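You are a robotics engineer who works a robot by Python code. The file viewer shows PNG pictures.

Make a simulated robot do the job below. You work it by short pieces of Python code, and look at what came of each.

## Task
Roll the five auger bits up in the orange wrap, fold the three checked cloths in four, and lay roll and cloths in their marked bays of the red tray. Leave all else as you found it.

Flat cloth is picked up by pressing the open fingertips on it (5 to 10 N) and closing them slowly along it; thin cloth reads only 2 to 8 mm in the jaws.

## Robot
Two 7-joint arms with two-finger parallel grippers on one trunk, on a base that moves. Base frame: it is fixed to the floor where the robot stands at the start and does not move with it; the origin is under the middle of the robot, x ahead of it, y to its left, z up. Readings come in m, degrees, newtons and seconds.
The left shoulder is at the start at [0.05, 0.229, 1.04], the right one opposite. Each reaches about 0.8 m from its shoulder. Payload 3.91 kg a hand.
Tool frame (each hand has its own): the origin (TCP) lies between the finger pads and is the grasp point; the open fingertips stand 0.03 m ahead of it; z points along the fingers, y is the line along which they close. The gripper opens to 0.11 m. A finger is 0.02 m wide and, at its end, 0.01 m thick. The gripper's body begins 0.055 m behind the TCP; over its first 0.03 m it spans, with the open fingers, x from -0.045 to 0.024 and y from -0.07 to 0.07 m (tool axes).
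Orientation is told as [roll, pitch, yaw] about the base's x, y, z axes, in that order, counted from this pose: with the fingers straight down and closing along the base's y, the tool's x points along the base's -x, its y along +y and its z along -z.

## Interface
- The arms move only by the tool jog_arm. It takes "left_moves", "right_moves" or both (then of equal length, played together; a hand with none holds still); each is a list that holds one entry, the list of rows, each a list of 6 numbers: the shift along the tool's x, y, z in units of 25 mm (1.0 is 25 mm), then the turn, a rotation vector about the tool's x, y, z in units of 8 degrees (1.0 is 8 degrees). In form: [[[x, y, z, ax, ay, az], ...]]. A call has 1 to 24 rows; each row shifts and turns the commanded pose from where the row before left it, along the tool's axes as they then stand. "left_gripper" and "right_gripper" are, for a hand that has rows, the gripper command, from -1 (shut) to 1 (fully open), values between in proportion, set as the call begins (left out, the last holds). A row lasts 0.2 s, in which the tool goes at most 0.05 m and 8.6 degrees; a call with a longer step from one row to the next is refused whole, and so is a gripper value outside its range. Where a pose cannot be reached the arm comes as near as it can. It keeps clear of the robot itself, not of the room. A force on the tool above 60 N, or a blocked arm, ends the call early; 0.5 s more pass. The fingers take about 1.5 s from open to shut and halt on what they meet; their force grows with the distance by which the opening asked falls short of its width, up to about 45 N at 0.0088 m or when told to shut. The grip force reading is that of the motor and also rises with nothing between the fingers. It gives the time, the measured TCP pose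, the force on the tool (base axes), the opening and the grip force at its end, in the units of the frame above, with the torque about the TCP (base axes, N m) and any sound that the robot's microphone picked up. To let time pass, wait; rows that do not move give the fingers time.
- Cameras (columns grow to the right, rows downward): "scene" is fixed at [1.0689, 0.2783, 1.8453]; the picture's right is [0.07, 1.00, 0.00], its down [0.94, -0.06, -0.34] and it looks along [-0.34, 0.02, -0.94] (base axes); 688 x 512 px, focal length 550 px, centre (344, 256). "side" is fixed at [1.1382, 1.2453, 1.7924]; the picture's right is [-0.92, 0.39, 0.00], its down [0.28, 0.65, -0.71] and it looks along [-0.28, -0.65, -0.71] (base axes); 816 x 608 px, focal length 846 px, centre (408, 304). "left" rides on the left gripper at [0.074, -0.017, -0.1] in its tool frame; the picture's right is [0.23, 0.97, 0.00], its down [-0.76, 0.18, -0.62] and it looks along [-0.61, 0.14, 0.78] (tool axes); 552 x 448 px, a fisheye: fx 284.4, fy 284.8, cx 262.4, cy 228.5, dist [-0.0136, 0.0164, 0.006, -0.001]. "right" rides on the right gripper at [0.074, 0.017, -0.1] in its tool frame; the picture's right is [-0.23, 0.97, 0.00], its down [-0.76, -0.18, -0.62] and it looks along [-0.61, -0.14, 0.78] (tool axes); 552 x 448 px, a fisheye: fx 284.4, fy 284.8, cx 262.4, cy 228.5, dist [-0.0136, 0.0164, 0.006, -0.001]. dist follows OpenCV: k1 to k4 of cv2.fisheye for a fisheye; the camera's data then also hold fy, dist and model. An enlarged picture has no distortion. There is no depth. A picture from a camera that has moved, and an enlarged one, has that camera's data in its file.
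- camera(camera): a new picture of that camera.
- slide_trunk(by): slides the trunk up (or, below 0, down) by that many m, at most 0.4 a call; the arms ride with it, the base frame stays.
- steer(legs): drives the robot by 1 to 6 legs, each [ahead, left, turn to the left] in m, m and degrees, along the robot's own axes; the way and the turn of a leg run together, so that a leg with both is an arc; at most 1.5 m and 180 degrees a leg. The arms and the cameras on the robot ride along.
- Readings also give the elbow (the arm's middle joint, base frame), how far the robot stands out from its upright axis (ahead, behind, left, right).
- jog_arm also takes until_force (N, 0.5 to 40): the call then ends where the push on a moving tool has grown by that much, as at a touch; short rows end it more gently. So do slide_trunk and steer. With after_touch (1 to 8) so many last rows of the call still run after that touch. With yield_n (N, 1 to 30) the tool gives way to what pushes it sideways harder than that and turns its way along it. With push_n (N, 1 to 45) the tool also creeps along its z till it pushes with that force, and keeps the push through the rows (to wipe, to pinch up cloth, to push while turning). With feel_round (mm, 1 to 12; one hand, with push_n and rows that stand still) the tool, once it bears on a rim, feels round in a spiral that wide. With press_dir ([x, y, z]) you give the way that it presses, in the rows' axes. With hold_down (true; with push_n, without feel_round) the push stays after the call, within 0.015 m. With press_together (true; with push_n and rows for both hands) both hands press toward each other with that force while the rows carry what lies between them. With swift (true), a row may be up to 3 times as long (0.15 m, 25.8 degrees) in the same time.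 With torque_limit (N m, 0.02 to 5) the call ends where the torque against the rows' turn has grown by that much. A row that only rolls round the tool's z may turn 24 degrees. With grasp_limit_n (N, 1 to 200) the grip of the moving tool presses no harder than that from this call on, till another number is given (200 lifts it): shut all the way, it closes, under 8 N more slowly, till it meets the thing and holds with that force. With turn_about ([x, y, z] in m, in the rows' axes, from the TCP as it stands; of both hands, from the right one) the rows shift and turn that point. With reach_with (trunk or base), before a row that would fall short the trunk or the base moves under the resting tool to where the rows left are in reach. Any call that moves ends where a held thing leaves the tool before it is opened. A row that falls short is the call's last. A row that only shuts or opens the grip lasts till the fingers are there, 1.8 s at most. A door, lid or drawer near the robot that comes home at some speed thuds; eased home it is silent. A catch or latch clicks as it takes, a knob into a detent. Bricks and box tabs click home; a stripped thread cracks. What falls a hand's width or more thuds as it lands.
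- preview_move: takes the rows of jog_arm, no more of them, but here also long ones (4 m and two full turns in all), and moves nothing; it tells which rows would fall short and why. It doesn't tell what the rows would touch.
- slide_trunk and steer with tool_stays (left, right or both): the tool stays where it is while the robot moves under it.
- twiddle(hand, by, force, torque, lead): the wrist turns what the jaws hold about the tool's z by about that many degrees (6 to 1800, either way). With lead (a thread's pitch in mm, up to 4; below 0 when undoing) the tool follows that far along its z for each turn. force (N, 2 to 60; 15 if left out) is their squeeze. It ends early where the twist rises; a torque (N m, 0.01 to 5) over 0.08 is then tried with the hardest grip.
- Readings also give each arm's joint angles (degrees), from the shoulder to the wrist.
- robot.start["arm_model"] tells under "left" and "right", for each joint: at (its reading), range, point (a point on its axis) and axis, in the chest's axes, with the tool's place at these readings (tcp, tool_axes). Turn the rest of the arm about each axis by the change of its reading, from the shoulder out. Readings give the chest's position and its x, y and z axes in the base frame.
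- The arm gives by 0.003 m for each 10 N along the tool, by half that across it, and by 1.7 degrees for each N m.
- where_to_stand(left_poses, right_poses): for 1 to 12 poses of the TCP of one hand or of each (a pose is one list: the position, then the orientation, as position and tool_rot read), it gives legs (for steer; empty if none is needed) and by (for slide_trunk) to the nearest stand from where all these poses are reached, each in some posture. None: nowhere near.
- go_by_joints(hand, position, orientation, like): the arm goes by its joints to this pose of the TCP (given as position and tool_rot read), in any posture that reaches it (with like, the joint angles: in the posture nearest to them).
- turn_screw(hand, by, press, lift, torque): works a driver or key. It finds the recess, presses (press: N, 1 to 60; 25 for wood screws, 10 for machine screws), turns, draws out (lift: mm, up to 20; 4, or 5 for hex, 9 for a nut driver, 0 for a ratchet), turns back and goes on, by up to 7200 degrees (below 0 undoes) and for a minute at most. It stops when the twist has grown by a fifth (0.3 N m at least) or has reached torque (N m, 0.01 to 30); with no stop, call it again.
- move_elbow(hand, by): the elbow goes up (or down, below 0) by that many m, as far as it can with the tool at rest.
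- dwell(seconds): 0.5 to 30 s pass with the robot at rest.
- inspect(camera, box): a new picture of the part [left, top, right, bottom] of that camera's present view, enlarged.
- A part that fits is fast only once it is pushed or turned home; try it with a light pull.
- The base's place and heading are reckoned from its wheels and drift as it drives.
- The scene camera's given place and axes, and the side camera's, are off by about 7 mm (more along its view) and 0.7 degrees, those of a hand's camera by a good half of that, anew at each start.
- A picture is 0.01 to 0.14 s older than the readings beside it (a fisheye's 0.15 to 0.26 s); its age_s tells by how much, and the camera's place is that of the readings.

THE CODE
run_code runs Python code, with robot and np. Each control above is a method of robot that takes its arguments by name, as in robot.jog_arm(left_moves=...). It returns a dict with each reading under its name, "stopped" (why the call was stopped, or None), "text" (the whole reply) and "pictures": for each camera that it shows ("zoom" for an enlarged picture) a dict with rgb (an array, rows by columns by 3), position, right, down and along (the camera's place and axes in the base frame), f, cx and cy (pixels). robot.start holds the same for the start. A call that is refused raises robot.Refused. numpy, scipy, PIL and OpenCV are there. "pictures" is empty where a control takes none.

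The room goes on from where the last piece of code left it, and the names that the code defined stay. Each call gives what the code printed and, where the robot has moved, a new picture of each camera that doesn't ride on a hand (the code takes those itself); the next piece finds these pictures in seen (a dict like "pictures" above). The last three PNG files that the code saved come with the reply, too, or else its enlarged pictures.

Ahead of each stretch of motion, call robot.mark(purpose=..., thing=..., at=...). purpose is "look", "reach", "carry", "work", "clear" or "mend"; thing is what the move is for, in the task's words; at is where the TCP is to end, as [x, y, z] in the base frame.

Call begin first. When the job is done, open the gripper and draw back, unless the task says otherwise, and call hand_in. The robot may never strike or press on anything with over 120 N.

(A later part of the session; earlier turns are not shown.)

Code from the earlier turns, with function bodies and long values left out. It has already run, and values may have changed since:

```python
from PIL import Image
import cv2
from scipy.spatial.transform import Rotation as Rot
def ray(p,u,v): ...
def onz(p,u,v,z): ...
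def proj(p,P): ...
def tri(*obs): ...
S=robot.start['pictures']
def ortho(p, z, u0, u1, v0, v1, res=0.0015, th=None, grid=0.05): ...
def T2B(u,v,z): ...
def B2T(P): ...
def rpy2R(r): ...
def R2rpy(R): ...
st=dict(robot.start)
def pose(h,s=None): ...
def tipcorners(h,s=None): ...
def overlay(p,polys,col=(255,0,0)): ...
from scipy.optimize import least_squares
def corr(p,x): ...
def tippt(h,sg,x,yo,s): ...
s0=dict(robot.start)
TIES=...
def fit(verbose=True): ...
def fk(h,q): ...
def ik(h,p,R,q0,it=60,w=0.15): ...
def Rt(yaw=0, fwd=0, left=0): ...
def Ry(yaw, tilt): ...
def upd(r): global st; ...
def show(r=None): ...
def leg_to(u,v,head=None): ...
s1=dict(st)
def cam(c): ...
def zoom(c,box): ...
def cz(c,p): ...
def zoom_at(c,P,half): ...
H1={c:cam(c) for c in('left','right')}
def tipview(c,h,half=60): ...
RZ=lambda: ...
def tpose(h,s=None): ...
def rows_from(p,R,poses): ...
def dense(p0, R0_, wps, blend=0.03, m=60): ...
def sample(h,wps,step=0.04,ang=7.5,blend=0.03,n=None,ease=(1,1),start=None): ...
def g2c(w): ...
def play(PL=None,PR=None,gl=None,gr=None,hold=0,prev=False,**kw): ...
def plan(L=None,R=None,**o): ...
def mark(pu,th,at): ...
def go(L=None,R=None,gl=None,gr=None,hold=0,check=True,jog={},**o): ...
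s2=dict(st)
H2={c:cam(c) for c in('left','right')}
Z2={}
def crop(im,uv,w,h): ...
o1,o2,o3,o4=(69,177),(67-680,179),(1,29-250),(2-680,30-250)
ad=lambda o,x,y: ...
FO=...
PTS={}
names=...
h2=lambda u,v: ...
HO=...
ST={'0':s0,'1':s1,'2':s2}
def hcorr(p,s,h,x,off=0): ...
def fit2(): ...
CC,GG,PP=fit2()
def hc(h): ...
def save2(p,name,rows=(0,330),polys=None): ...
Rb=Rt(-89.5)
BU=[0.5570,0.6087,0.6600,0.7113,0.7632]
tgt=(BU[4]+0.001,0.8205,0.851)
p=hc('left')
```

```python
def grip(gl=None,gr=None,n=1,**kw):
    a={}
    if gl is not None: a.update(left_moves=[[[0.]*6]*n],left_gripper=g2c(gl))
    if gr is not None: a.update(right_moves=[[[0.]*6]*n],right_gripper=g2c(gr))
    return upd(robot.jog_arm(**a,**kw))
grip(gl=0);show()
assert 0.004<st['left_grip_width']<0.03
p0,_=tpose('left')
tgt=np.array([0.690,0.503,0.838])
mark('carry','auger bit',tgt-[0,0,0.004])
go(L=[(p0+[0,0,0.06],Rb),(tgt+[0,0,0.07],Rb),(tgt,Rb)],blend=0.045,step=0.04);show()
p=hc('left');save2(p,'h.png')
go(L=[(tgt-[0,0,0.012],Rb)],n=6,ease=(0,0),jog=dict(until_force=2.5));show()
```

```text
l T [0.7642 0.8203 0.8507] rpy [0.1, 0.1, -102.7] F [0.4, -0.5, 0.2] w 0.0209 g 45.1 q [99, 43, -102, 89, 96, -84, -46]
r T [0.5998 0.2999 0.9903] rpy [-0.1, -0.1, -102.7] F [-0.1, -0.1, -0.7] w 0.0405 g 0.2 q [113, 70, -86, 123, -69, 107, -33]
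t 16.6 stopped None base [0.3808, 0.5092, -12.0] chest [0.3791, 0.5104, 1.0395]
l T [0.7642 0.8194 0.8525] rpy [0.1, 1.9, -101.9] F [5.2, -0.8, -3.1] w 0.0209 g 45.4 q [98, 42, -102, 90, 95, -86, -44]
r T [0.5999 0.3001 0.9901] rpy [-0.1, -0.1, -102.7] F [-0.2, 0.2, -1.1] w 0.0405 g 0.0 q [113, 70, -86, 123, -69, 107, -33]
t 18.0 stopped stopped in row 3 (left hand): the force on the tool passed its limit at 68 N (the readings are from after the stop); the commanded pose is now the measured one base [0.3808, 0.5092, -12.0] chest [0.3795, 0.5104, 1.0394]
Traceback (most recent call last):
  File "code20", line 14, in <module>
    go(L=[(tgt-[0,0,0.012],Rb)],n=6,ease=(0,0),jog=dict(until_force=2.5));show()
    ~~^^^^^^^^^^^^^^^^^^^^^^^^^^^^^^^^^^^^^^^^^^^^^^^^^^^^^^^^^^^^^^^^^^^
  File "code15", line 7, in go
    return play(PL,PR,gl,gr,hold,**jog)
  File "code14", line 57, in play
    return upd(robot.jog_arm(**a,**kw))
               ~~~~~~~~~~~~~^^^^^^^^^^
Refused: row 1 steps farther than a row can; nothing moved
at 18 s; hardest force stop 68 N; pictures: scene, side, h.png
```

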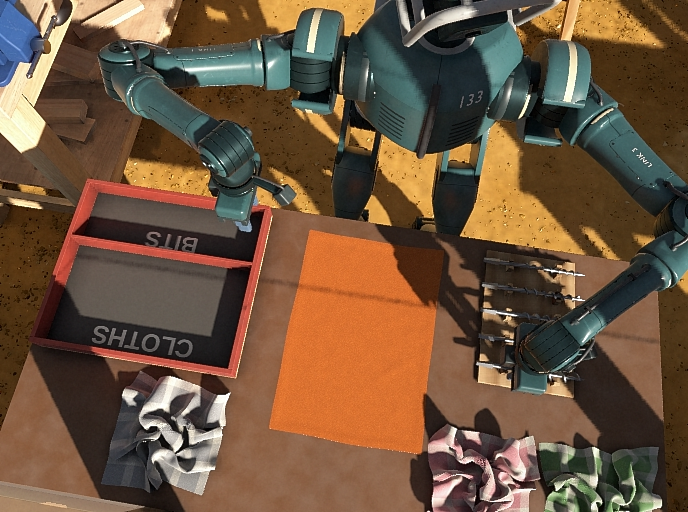

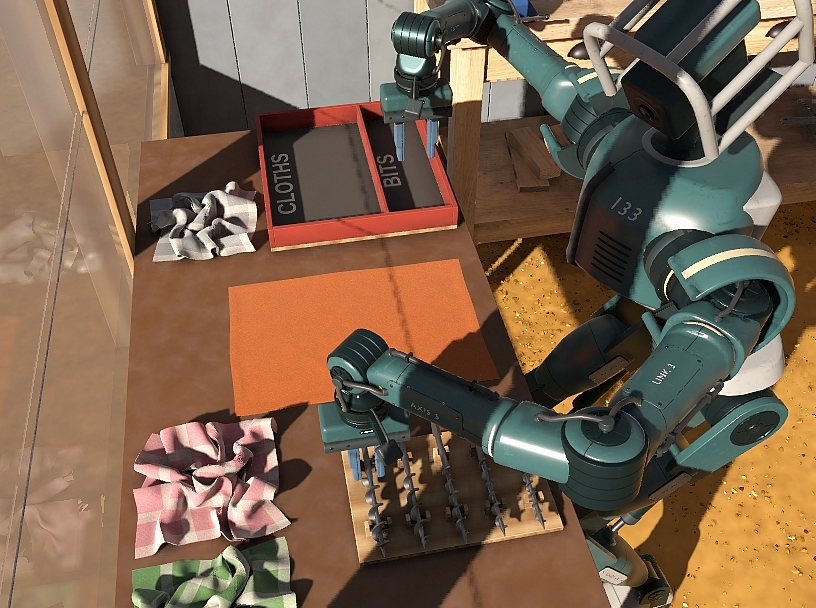

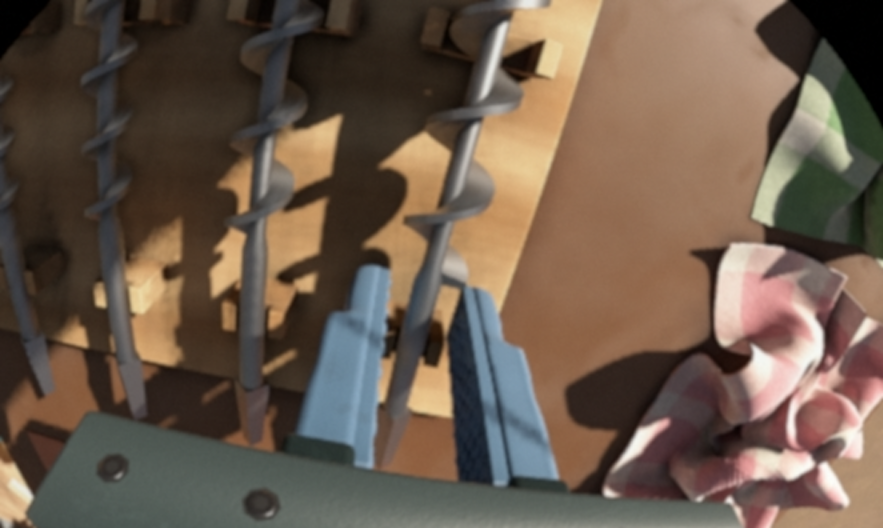

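```python
def go(L=None,R=None,gl=None,gr=None,hold=0,check=True,jog={},**o):
    PL,PR=plan(L,R,**o)
    if check:
        t=play(PL,PR,prev=True)['text']
        if 'every row is in reach' not in t: print('PREVIEW',t);raise RuntimeError('preview')
    r=play(PL,PR,gl,gr,hold,**jog)
    if r['stopped'] and 'until_force' not in jog: show();raise RuntimeError('stopped')
    return r
tgt=(BU[4]+0.0008,0.851,0.850)
mark('mend','auger bit',tgt)
grip(gl=0.042)
go(L=[(tgt,Rb)],n=3)
grip(gl=0);show()
p=hc('left');save2(p,'h.png',polys=[np.array([PP['tang4'][0],PP['tip4'][0]]),np.array([PP['r_fr'][0],PP['r_fl'][0]])])
```

```text
l T [0.7642 0.8499 0.8515] rpy [-0.2, -0.4, -102.6] F [0.1, -0.1, 0.3] w 0.0207 g 45.6 q [98, 47, -100, 89, 96, -85, -50]
r T [0.5996 0.2999 0.9904] rpy [0.0, -0.1, -102.7] F [-0.1, -0.5, -0.8] w 0.0405 g 0.1 q [113, 70, -86, 123, -69, 107, -33]
t 20.9 stopped None base [0.3808, 0.5092, -12.0] chest [0.379, 0.5104, 1.0393]
at 21 s; pictures: scene, side, h.png
```

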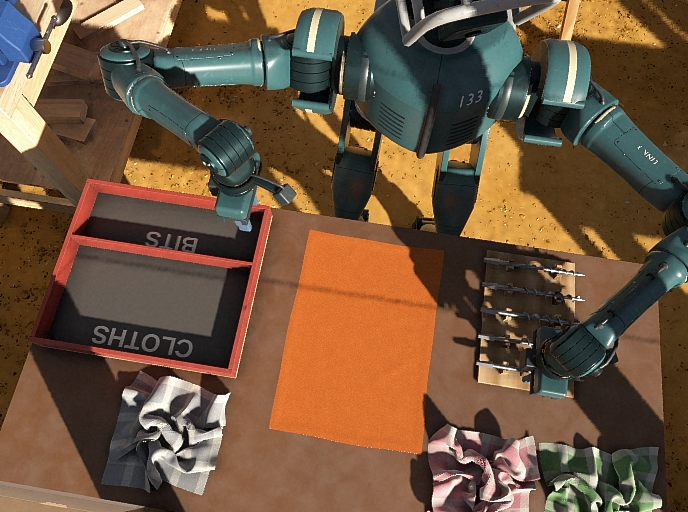

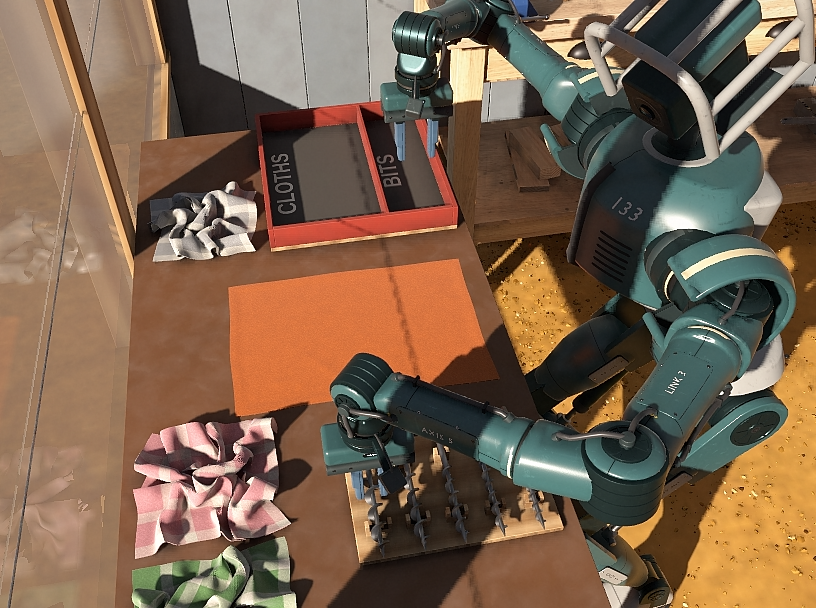

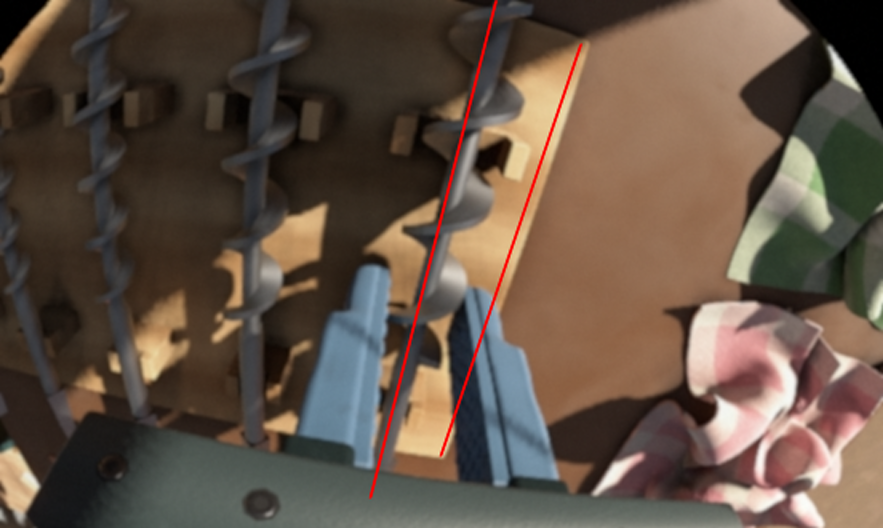

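```python
p0,_=tpose('left')
tgt=np.array([0.690,0.532,0.839])
mark('carry','auger bit',tgt-[0,0,0.004])
r=go(L=[(p0+[0,0,0.012],Rb)],n=2,ease=(0,0),jog=dict(until_force=12));show()
assert not r['stopped']
go(L=[(p0+[0,0,0.065],Rb),(tgt+[0,0,0.07],Rb),(tgt,Rb)],blend=0.04,step=0.04);show()
p=hc('left');save2(p,'h.png')
r=go(L=[(tgt-[0,0,0.012],Rb)],n=6,ease=(0,0),jog=dict(until_force=2.5));show()
```

```text
l T [0.7639 0.8497 0.8631] rpy [-0.3, 0.0, -102.6] F [0.1, -0.2, -1.6] w 0.0207 g 45.0 q [98, 47, -100, 89, 96, -87, -50]
r T [0.5996 0.2999 0.9905] rpy [-0.1, -0.1, -102.7] F [0.0, -0.6, -0.9] w 0.0405 g 0.1 q [113, 70, -86, 123, -69, 107, -33]
t 21.8 stopped None base [0.3808, 0.5092, -12.0] chest [0.3791, 0.5104, 1.0392]
l T [0.6914 0.5317 0.8384] rpy [0.4, 0.0, -102.1] F [0.3, -0.1, -1.1] w 0.0207 g 44.5 q [96, 4, -100, 84, 97, -81, -11]
r T [0.5997 0.2999 0.9905] rpy [0.0, -0.1, -102.7] F [-0.3, -0.4, -0.2] w 0.0405 g 0.0 q [113, 70, -86, 123, -69, 107, -33]
t 24.8 stopped None base [0.3808, 0.5092, -12.0] chest [0.3791, 0.5103, 1.0393]
l T [0.691  0.5324 0.8344] rpy [0.1, -0.2, -102.1] F [0.5, -0.3, 0.6] w 0.0206 g 45.0 q [96, 4, -100, 85, 97, -81, -11]
r T [0.5996 0.2999 0.9904] rpy [-0.1, -0.1, -102.7] F [0.0, -0.5, -0.4] w 0.0405 g 0.0 q [113, 70, -86, 123, -69, 107, -33]
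t 26.2 stopped stopped in row 5 (left hand): the force on the tool changed by as much as was asked; the commanded pose now lies on the row's line, as far along as the tool got base [0.3808, 0.5092, -12.0] chest [0.379, 0.5104, 1.0393]
at 26 s; pictures: scene, side, h.png
```

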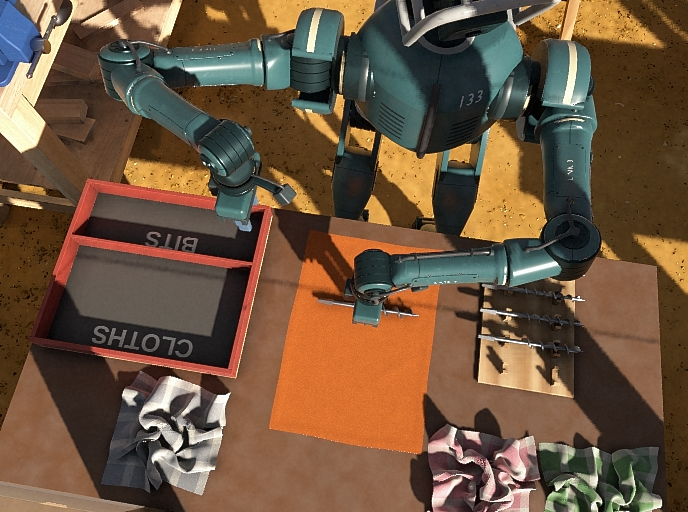

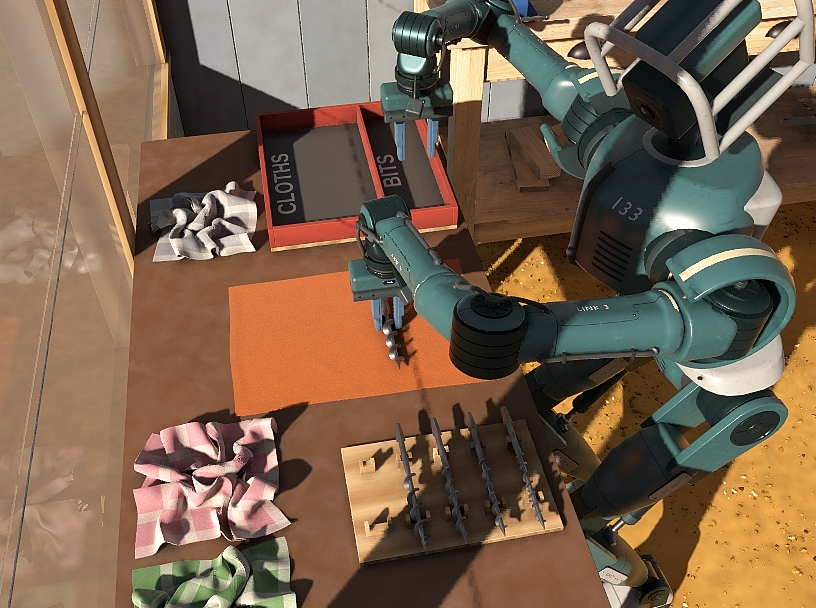

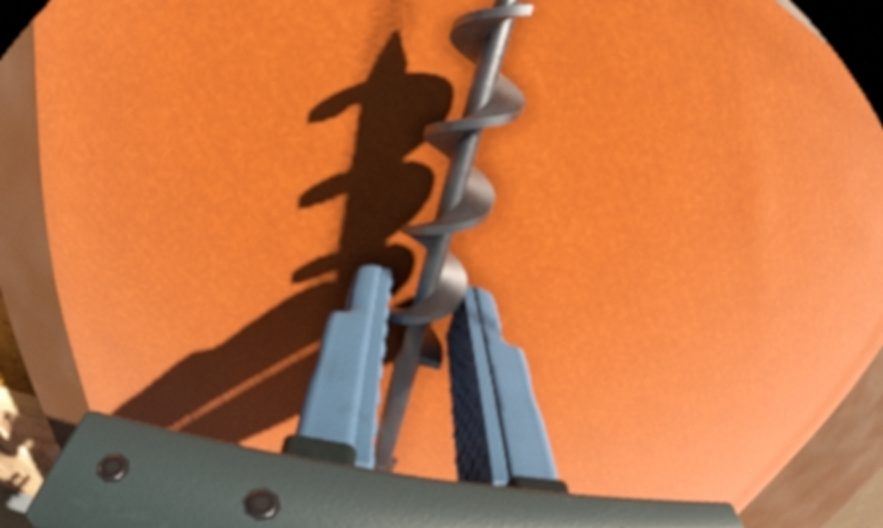

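```python
def fetch(i,w):
    p0,_=tpose('left');t=np.array([BU[i]+0.001,0.851,0.850])
    mark('reach','auger bit',t)
    go(L=[((p0[0],p0[1],0.905),Rb),(t+[0,0,0.06],Rb),(t,Rb)],gl=w,blend=0.035,step=0.042)
    return t
mark('clear','auger bit',(0.69,0.532,0.9))
grip(gl=0.034)
fetch(3,0.038);show()
p=hc('left');save2(p,'h.png')
z=zoom('scene',[290,260,450,350]);Image.fromarray(ortho(cz('scene',z),0.812,0.60,0.78,0.38,0.68,0.0004)).save('a.png')
```

```text
l T [0.7127 0.8521 0.8476] rpy [-0.1, 0.0, -102.5] F [0.3, -0.1, 0.4] w 0.0376 g 0.0 q [97, 54, -99, 102, 93, -86, -43]
r T [0.5997 0.2999 0.9905] rpy [0.0, -0.1, -102.7] F [-0.4, -0.4, -0.5] w 0.0405 g 0.0 q [113, 70, -86, 123, -69, 107, -33]
t 29.6 stopped None base [0.3808, 0.5092, -12.0] chest [0.3789, 0.5105, 1.0385]
at 30 s; pictures: scene, side, h.png, a.png
```

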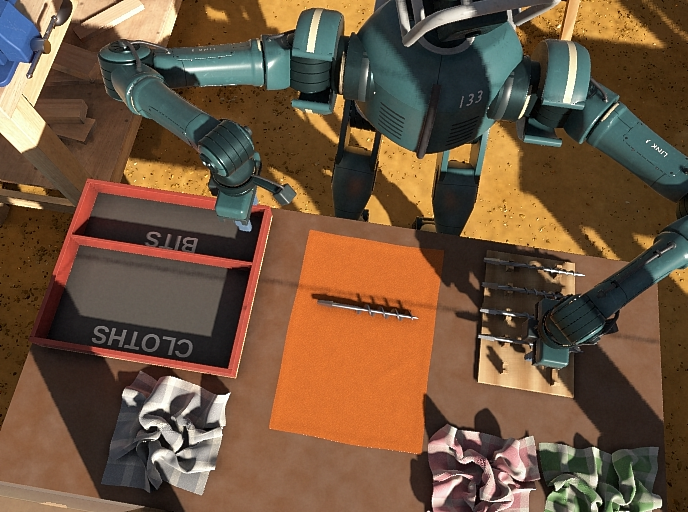

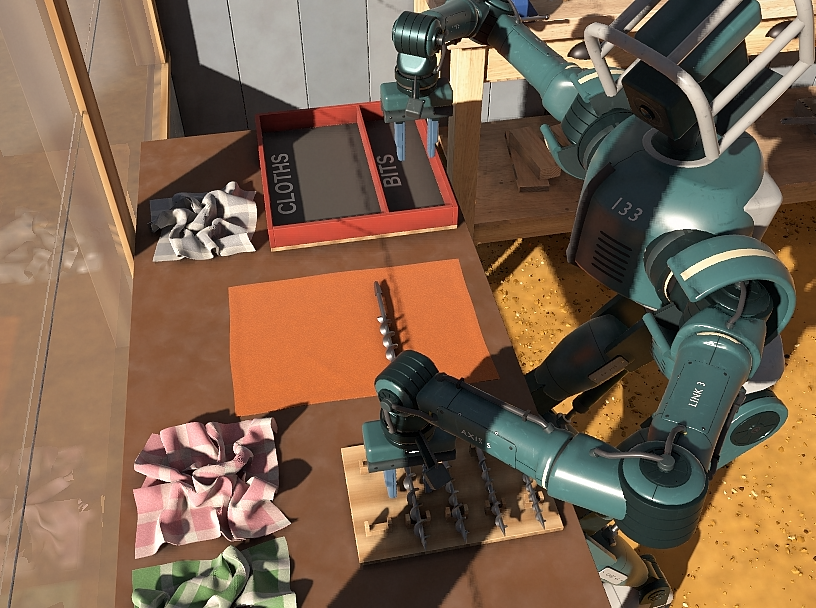

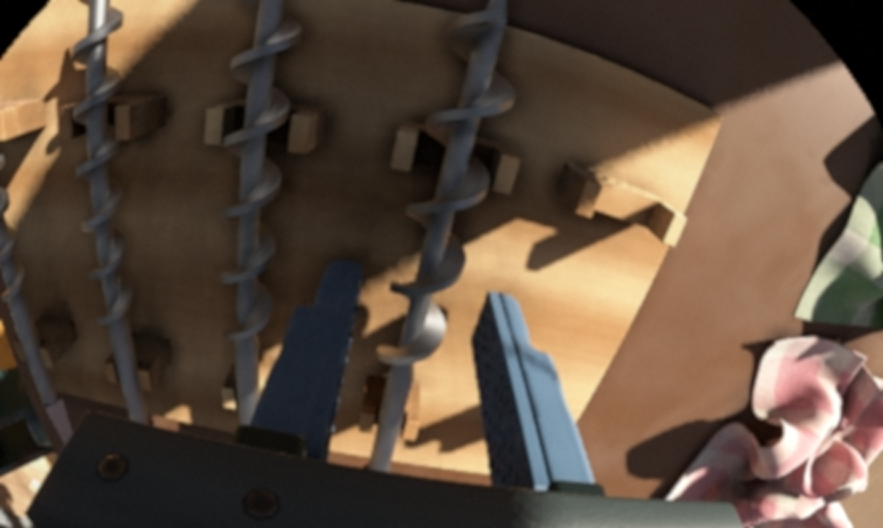

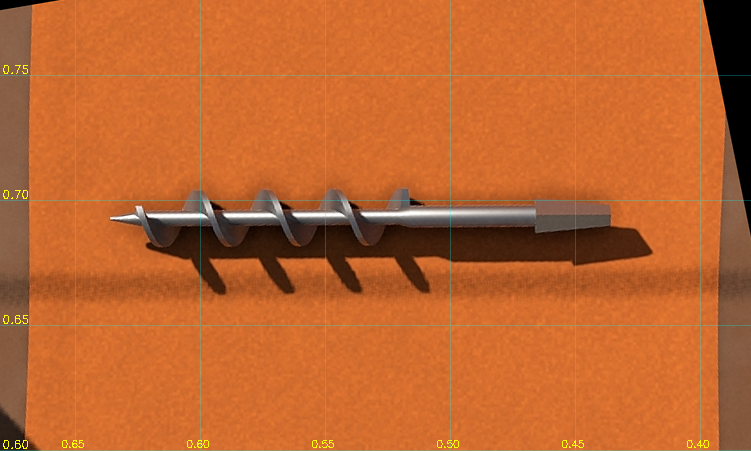

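```python
go(L=[((BU[3]+0.001,0.851,0.851),Rb)],gl=0,n=1,hold=3);show()
assert 0.012<st['left_grip_width']<0.022 and st['left_grasp_force']>30
p0,_=tpose('left');w=st['left_grip_width']
zc=0.8029+(w+0.0015)/2+(p0[2]-0.831);print('contact z',zc)
tgt=np.array([0.691-0.011-(w+0.0015)/2-0.0135,0.530,zc+0.003])
mark('carry','auger bit',tgt-[0,0,0.003])
go(L=[(p0+[0,0,0.06],Rb),(tgt+[0,0,0.065],Rb),(tgt,Rb)],blend=0.035,step=0.04);show()
r=go(L=[(tgt-[0,0,0.008],Rb)],n=3,ease=(0,0),jog=dict(until_force=2.0));show()
p=hc('left');save2(p,'h.png')
```

```text
l T [0.7126 0.8505 0.8519] rpy [-0.1, 0.0, -102.5] F [-0.2, 0.9, 0.5] w 0.0179 g 44.9 q [97, 54, -99, 103, 94, -86, -43]
r T [0.5995 0.3    0.9905] rpy [0.0, -0.1, -102.7] F [-0.3, -0.3, -0.7] w 0.0405 g 0.0 q [113, 70, -86, 123, -69, 107, -33]
t 30.5 stopped None base [0.3808, 0.5092, -12.0] chest [0.3788, 0.5105, 1.0385]
contact z 0.8335
l T [0.6579 0.5301 0.8368] rpy [0.1, -0.2, -102.0] F [0.3, 0.1, -1.1] w 0.0179 g 45.2 q [97, 5, -99, 92, 96, -81, -4]
r T [0.5997 0.2999 0.9906] rpy [0.0, -0.1, -102.7] F [0.0, 0.2, -0.4] w 0.0405 g 0.1 q [113, 70, -86, 123, -69, 107, -33]
t 33.6 stopped None base [0.3808, 0.5092, -12.0] chest [0.3789, 0.5105, 1.0377]
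l T [0.6579 0.5302 0.8331] rpy [0.1, -0.2, -102.1] F [0.0, 0.1, 0.3] w 0.0179 g 44.5 q [96, 5, -100, 92, 96, -81, -4]
r T [0.5996 0.2999 0.9904] rpy [-0.1, -0.1, -102.7] F [0.0, 0.1, -0.3] w 0.0405 g 0.0 q [113, 70, -86, 123, -69, 107, -33]
t 34.7 stopped stopped in row 3 (left hand): the force on the tool changed by as much as was asked; the commanded pose now lies on the row's line, as far along as the tool got base [0.3808, 0.5092, -12.0] chest [0.3788, 0.5105, 1.0377]
at 35 s; pictures: scene, side, h.png
```

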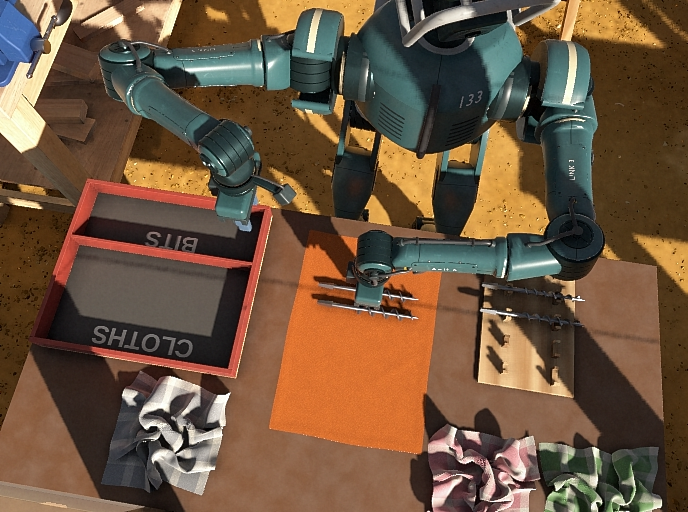

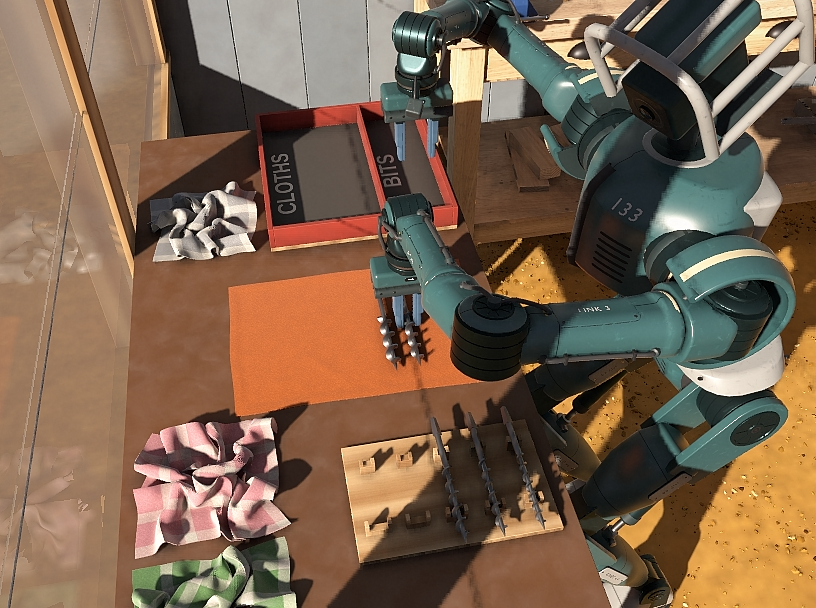

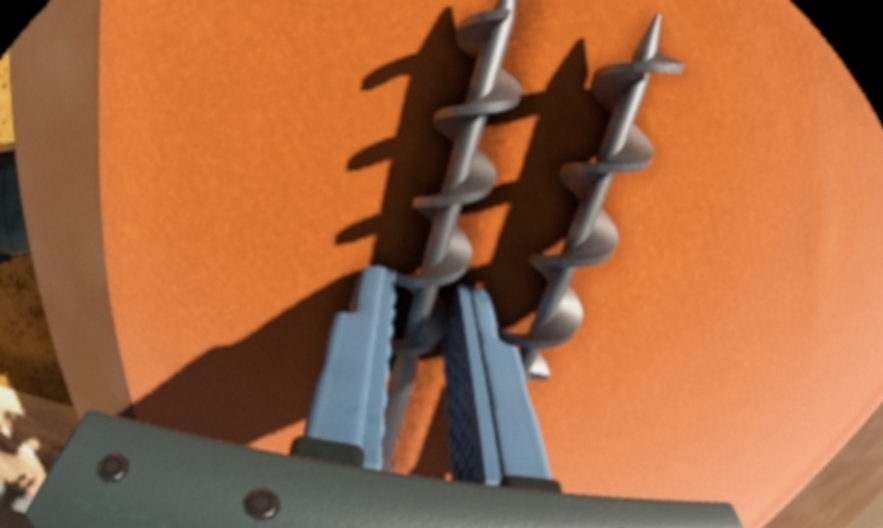

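```python
def fetch(i,w,z=0.8525):
    p0,_=tpose('left');t=np.array([BU[i]+0.0008,0.851,z])
    mark('reach','auger bit',t)
    go(L=[((p0[0],p0[1],0.905),Rb),(t+[0,0,0.06],Rb),(t+[0,0,0.008],Rb),(t,Rb)],gl=w,blend=[0.03,0.03,0.004],step=0.04)
    return t
mark('clear','auger bit',(0.658,0.53,0.9))
grip(gl=0.025)
fetch(2,None)
grip(gl=0);show()
z=zoom('scene',[290,250,450,350]);Image.fromarray(ortho(cz('scene',z),0.812,0.60,0.75,0.38,0.68,0.0004)).save('a.png')
```

```text
l T [0.661  0.8509 0.8527] rpy [-0.2, 0.1, -102.5] F [-2.5, 0.2, -0.1] w 0.015 g 44.4 q [99, 61, -100, 115, 93, -87, -37]
r T [0.5995 0.2999 0.9906] rpy [0.0, -0.1, -102.7] F [-0.7, -0.2, -0.3] w 0.0405 g 0.0 q [113, 70, -86, 123, -69, 107, -33]
t 38.8 stopped None base [0.3808, 0.5092, -12.0] chest [0.3786, 0.5105, 1.0379]
at 39 s; pictures: scene, side, a.png
```

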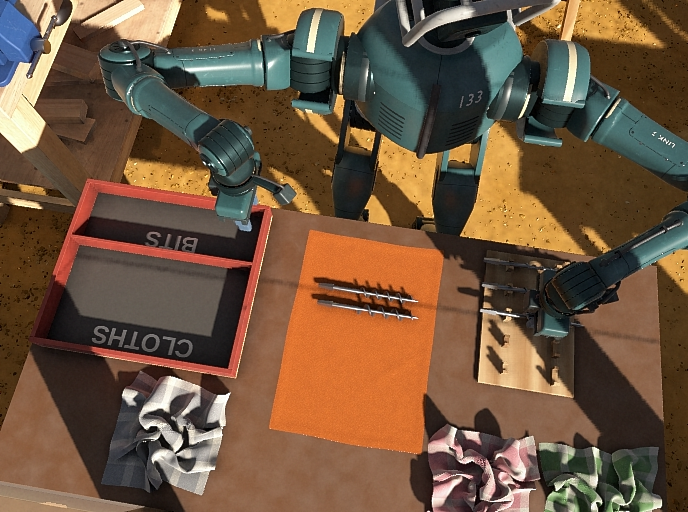

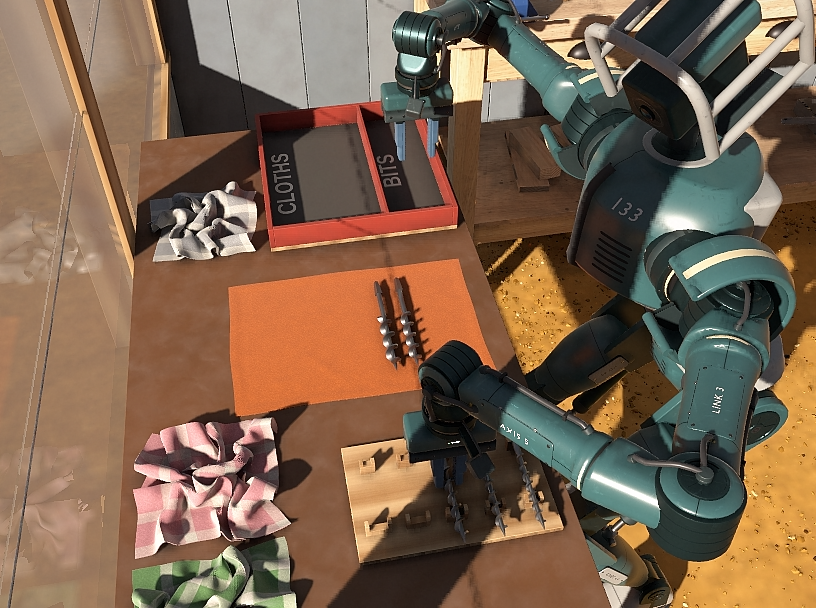

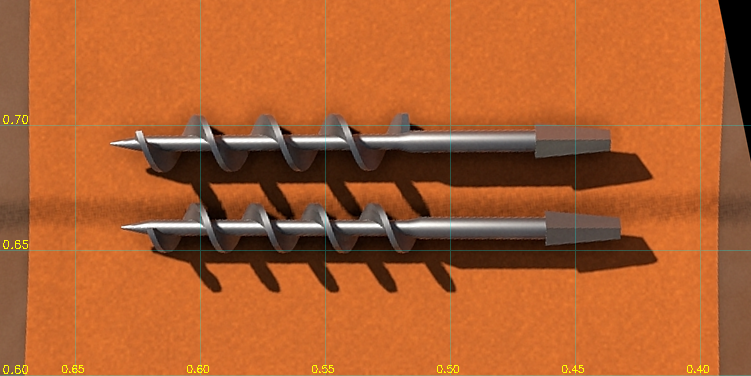

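```python
p0,_=tpose('left');w=st['left_grip_width']
zc=0.8025+(w+0.0015)/2+(p0[2]-0.831);print('contact z',zc)
tgt=np.array([0.6425,0.533,zc+0.0005])
mark('carry','auger bit',tgt)
go(L=[(p0+[0,0,0.06],Rb),((0.624,0.533,zc+0.065),Rb),((0.624,0.533,zc+0.003),Rb)],blend=0.035,step=0.04)
go(L=[(tgt,Rb)],n=4);show()
mark('clear','auger bit',(0.6425,0.533,0.9))
grip(gl=0.022)
fetch(1,None,z=0.853)
grip(gl=0);show()
z=zoom('scene',[290,250,450,350]);Image.fromarray(ortho(cz('scene',z),0.812,0.60,0.75,0.38,0.68,0.0004)).save('a.png')
```

```text
contact z 0.83245
l T [0.6423 0.5338 0.8337] rpy [0.1, 0.0, -102.0] F [0.0, 0.0, -0.9] w 0.0148 g 44.5 q [96, 6, -99, 96, 95, -81, -1]
r T [0.5996 0.2998 0.9905] rpy [-0.1, -0.1, -102.7] F [0.2, 0.3, -0.6] w 0.0405 g 0.0 q [113, 70, -86, 123, -69, 107, -33]
t 42.9 stopped None base [0.3808, 0.5092, -12.0] chest [0.3789, 0.5107, 1.0389]
l T [0.6088 0.8513 0.8524] rpy [-0.3, 0.0, -102.4] F [-4.4, 0.5, 0.7] w 0.0129 g 45.7 q [100, 68, -100, 126, 93, -87, -32]
r T [0.5994 0.3001 0.9905] rpy [0.0, -0.1, -102.7] F [0.0, 0.0, -0.6] w 0.0405 g 0.0 q [113, 70, -86, 123, -69, 107, -33]
t 47.0 stopped None base [0.3808, 0.5092, -12.0] chest [0.3785, 0.5106, 1.0376]
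at 47 s; pictures: scene, side, a.png
```

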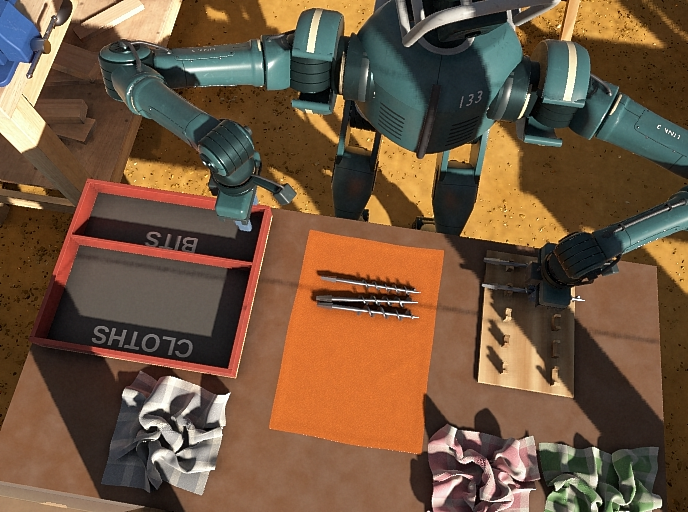

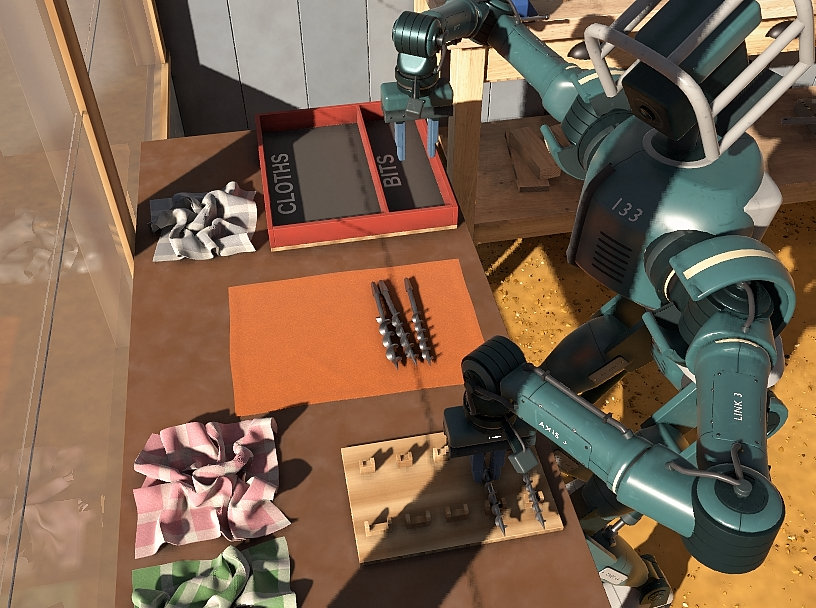

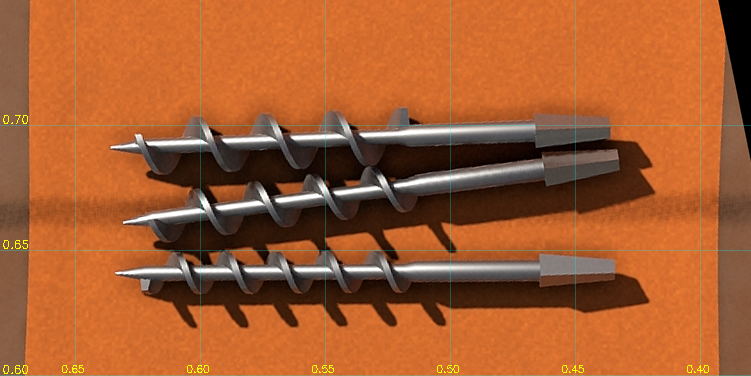

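```python
p0,_=tpose('left')
R1=Rt(-86.5);tgt=np.array([0.6555,0.532,0.853])
mark('carry','auger bit',tgt-[0,0,0.006])
go(L=[(p0+[0,0,0.06],Rb),(tgt+[0,0,0.055],R1),(tgt,R1)],blend=0.035,step=0.04)
r=go(L=[(tgt-[0,0,0.016],R1)],n=5,ease=(0,0),jog=dict(until_force=1.5));show()
p=hc('left');save2(p,'h.png')
```

```text
l T [0.6567 0.5314 0.8489] rpy [0.0, 0.2, -99.3] F [0.1, -0.1, 0.3] w 0.0129 g 45.0 q [97, 5, -98, 92, 97, -83, -2]
r T [0.5996 0.3    0.9903] rpy [-0.1, -0.1, -102.7] F [0.2, -0.2, -0.2] w 0.0405 g 0.1 q [113, 70, -86, 123, -69, 107, -33]
t 51.1 stopped stopped in row 4 (left hand): the force on the tool changed by as much as was asked; the commanded pose now lies on the row's line, as far along as the tool got base [0.3808, 0.5092, -12.0] chest [0.379, 0.5105, 1.0382]
at 51 s; pictures: scene, side, h.png
```

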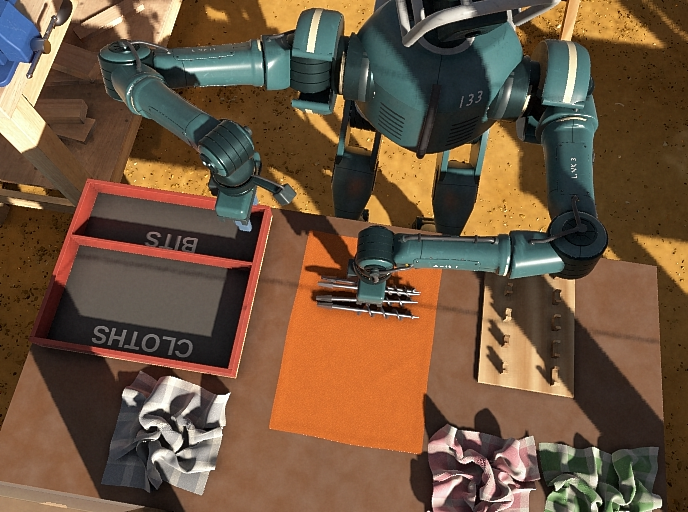

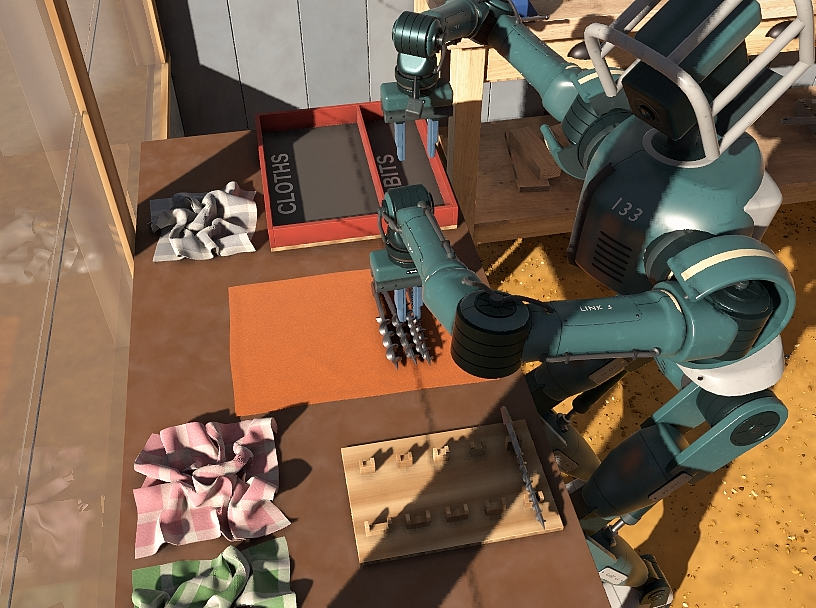

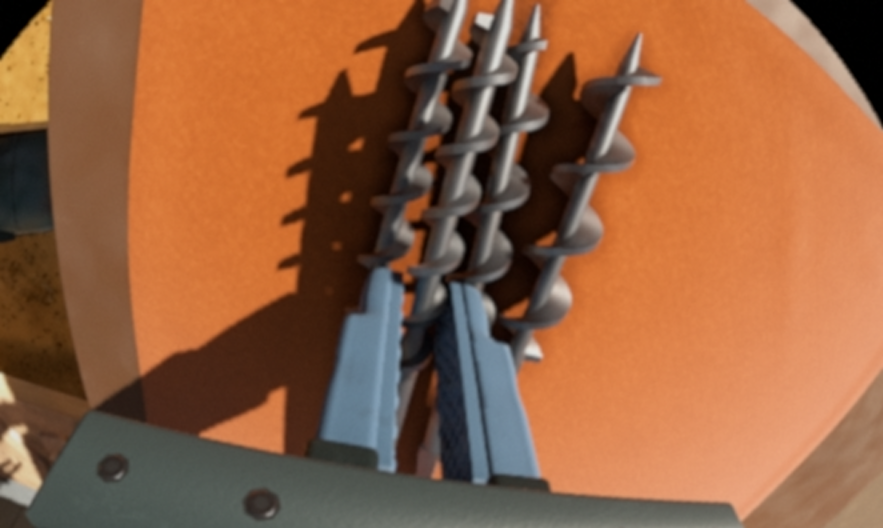

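```python
mark('clear','auger bit',(0.656,0.532,0.9))
go(L=[(tpose('left')[0]+[0,0,0.0012],R1)],gl=0.021,n=1,hold=1)
BU[0]-=0.0018
fetch(0,None,z=0.853)
grip(gl=0);show()
z=zoom('scene',[290,250,450,350]);Image.fromarray(ortho(cz('scene',z),0.812,0.60,0.75,0.38,0.68,0.0004)).save('a.png')
z=zoom('side',[350,265,470,375]);Image.fromarray(z['rgb']).save('b.png')
```

```text
l T [0.5555 0.8519 0.853 ] rpy [-0.1, 0.0, -102.4] F [0.4, -0.2, 0.1] w 0.0111 g 45.2 q [97, 75, -96, 138, 91, -89, -28]
r T [0.5996 0.3    0.9904] rpy [0.0, -0.1, -102.7] F [-0.3, -0.1, -0.5] w 0.0405 g 0.1 q [113, 70, -86, 123, -69, 107, -33]
t 55.1 stopped None base [0.3808, 0.5092, -12.0] chest [0.3791, 0.5105, 1.039]
at 55 s; pictures: scene, side, a.png, b.png
```

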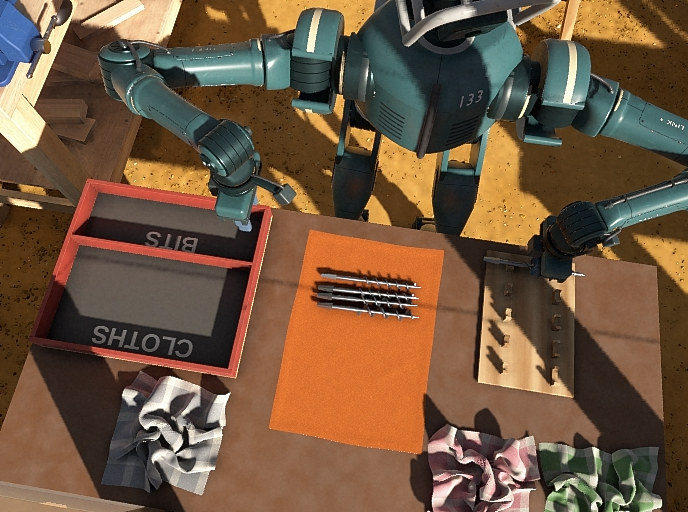

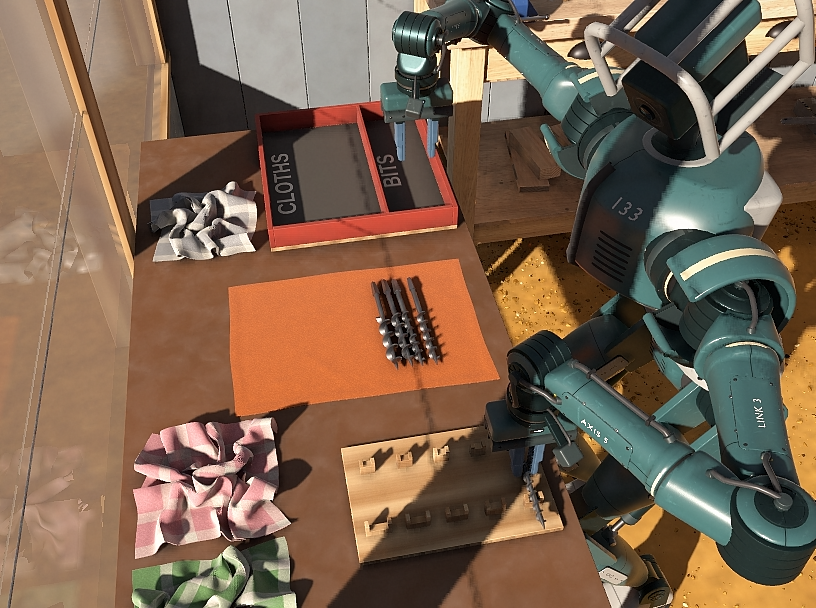

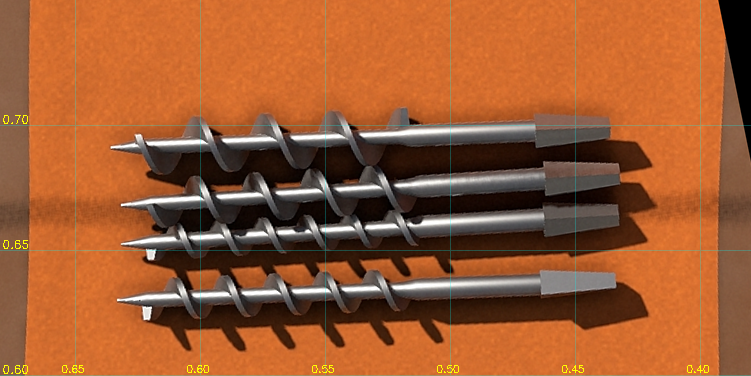

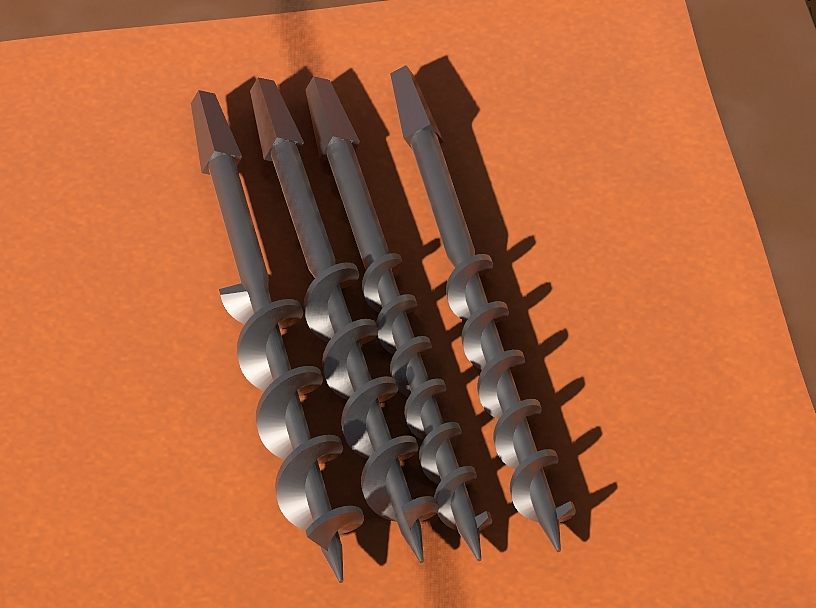

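```python
p0,_=tpose('left')
R1=Rt(-87.2);tgt=np.array([0.6640,0.533,0.856])
mark('carry','auger bit',tgt-[0,0,0.005])
go(L=[(p0+[0,0,0.06],Rb),(tgt+[0,0,0.055],R1),(tgt,R1)],blend=0.035,step=0.04)
r=go(L=[(tgt-[0,0,0.012],R1)],n=4,ease=(0,0),jog=dict(until_force=1.5));show()
mark('clear','auger bit',(0.664,0.533,0.9))
go(L=[(tpose('left')[0]+[0,0,0.0012],R1)],gl=0.018,n=1,hold=1)
PLp,PRp=plan(L=[((0.66,0.535,0.90),R1),((0.563,0.627,0.89),Rt(-90)),((0.563,0.627,0.834),Rt(-90))],R=[((0.563,0.437,0.92),Rt(-90)),((0.563,0.437,0.834),Rt(-90))],step=0.03)
print(len(PLp),play(PLp,PRp,prev=True)['text'])
p=hc('left');save2(p,'h.png')
```

```text
l T [0.6645 0.5324 0.8489] rpy [0.0, -0.2, -99.9] F [0.1, -0.3, 0.9] w 0.0111 g 45.0 q [97, 6, -97, 91, 96, -83, -4]
r T [0.5995 0.3    0.9903] rpy [-0.1, -0.1, -102.7] F [0.1, -0.2, -0.7] w 0.0405 g 0.1 q [113, 70, -86, 123, -69, 107, -33]
t 59.6 stopped stopped in row 4 (left hand): the force on the tool changed by as much as was asked; the commanded pose now lies on the row's line, as far along as the tool got base [0.3808, 0.5092, -12.0] chest [0.3787, 0.5105, 1.0374]
10 every row is in reach
at 60 s; pictures: scene, side, h.png
```

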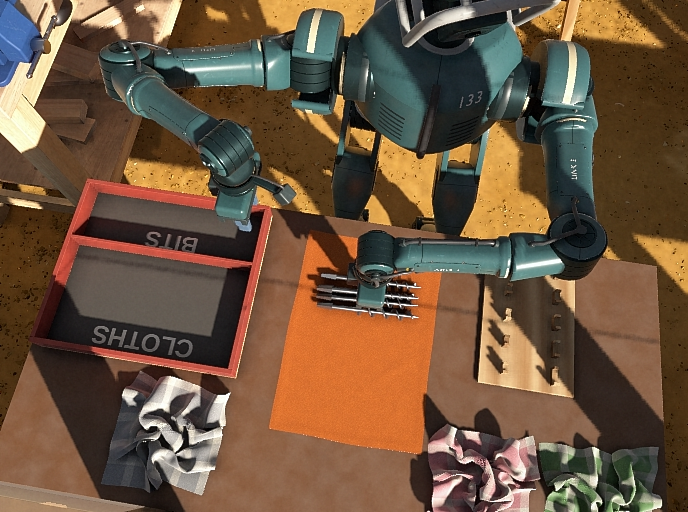

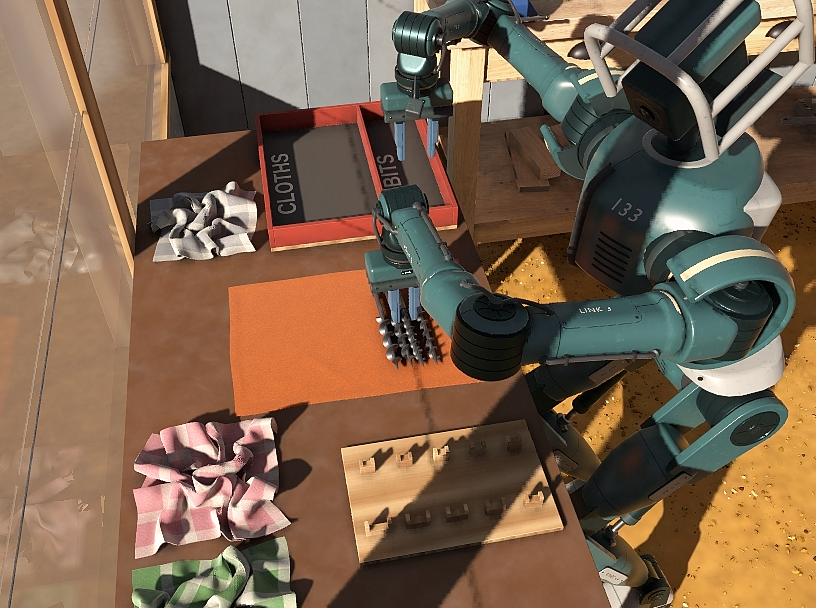

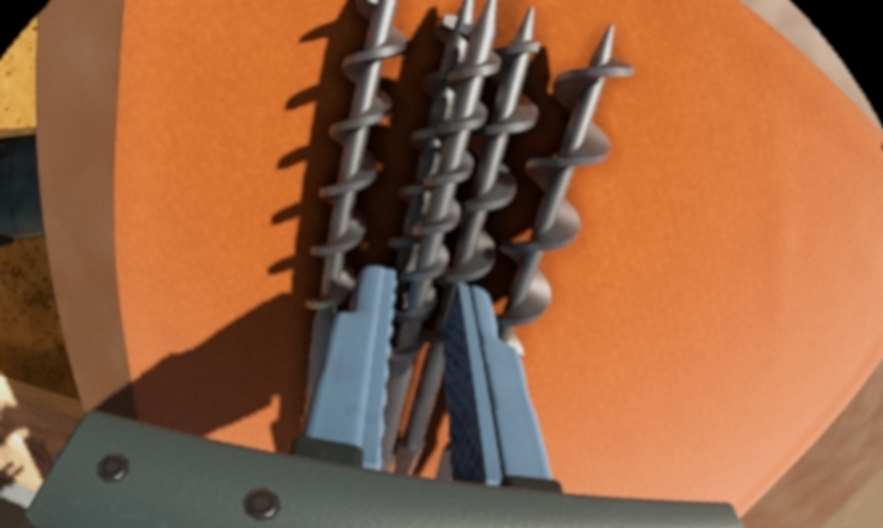

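```python
Rv=Rt(-90)
mark('reach','orange wrap',(0.565,0.627,0.829))
go(L=[((0.662,0.534,0.895),R1),((0.565,0.627,0.885),Rv),((0.565,0.627,0.835),Rv)],R=[((0.565,0.437,0.92),Rv),((0.565,0.437,0.835),Rv)],gl=0.03,gr=0.03,step=0.026);show()
grip(gl=0.03,gr=0.03,n=3,push_n=7);show()
p=hc('left');q=hc('right');Image.fromarray(np.hstack([p['rgb'][:330],q['rgb'][:330]])).save('h.png')
z=zoom('scene',[290,215,460,350]);Image.fromarray(ortho(cz('scene',z),0.812,0.50,0.75,0.36,0.70,0.0005)).save('a.png')
```

```text
l T [0.5645 0.6267 0.8349] rpy [0.1, -0.1, -102.9] F [0.2, 0.0, -0.1] w 0.0301 g 0.0 q [96, 24, -99, 124, 91, -82, 9]
r T [0.5646 0.437  0.8356] rpy [-0.1, 0.1, -102.6] F [-0.3, -0.2, -0.4] w 0.0304 g 0.1 q [96, 48, -100, 136, -91, 84, -2]
t 62.8 stopped None base [0.3808, 0.5092, -12.0] chest [0.379, 0.5104, 1.0384]
l T [0.5649 0.6267 0.8314] rpy [0.1, -0.1, -102.9] F [0.6, 1.1, 7.7] w 0.0301 g 0.0 q [96, 24, -99, 124, 91, -81, 9]
r T [0.5649 0.4373 0.8288] rpy [0.0, 0.1, -102.6] F [0.1, -0.8, 3.1] w 0.0304 g 0.0 q [95, 48, -100, 135, -92, 83, -2]
t 63.9 stopped None base [0.3809, 0.5092, -12.0] chest [0.3787, 0.5106, 1.0385]
at 64 s; pictures: scene, side, h.png, a.png
```

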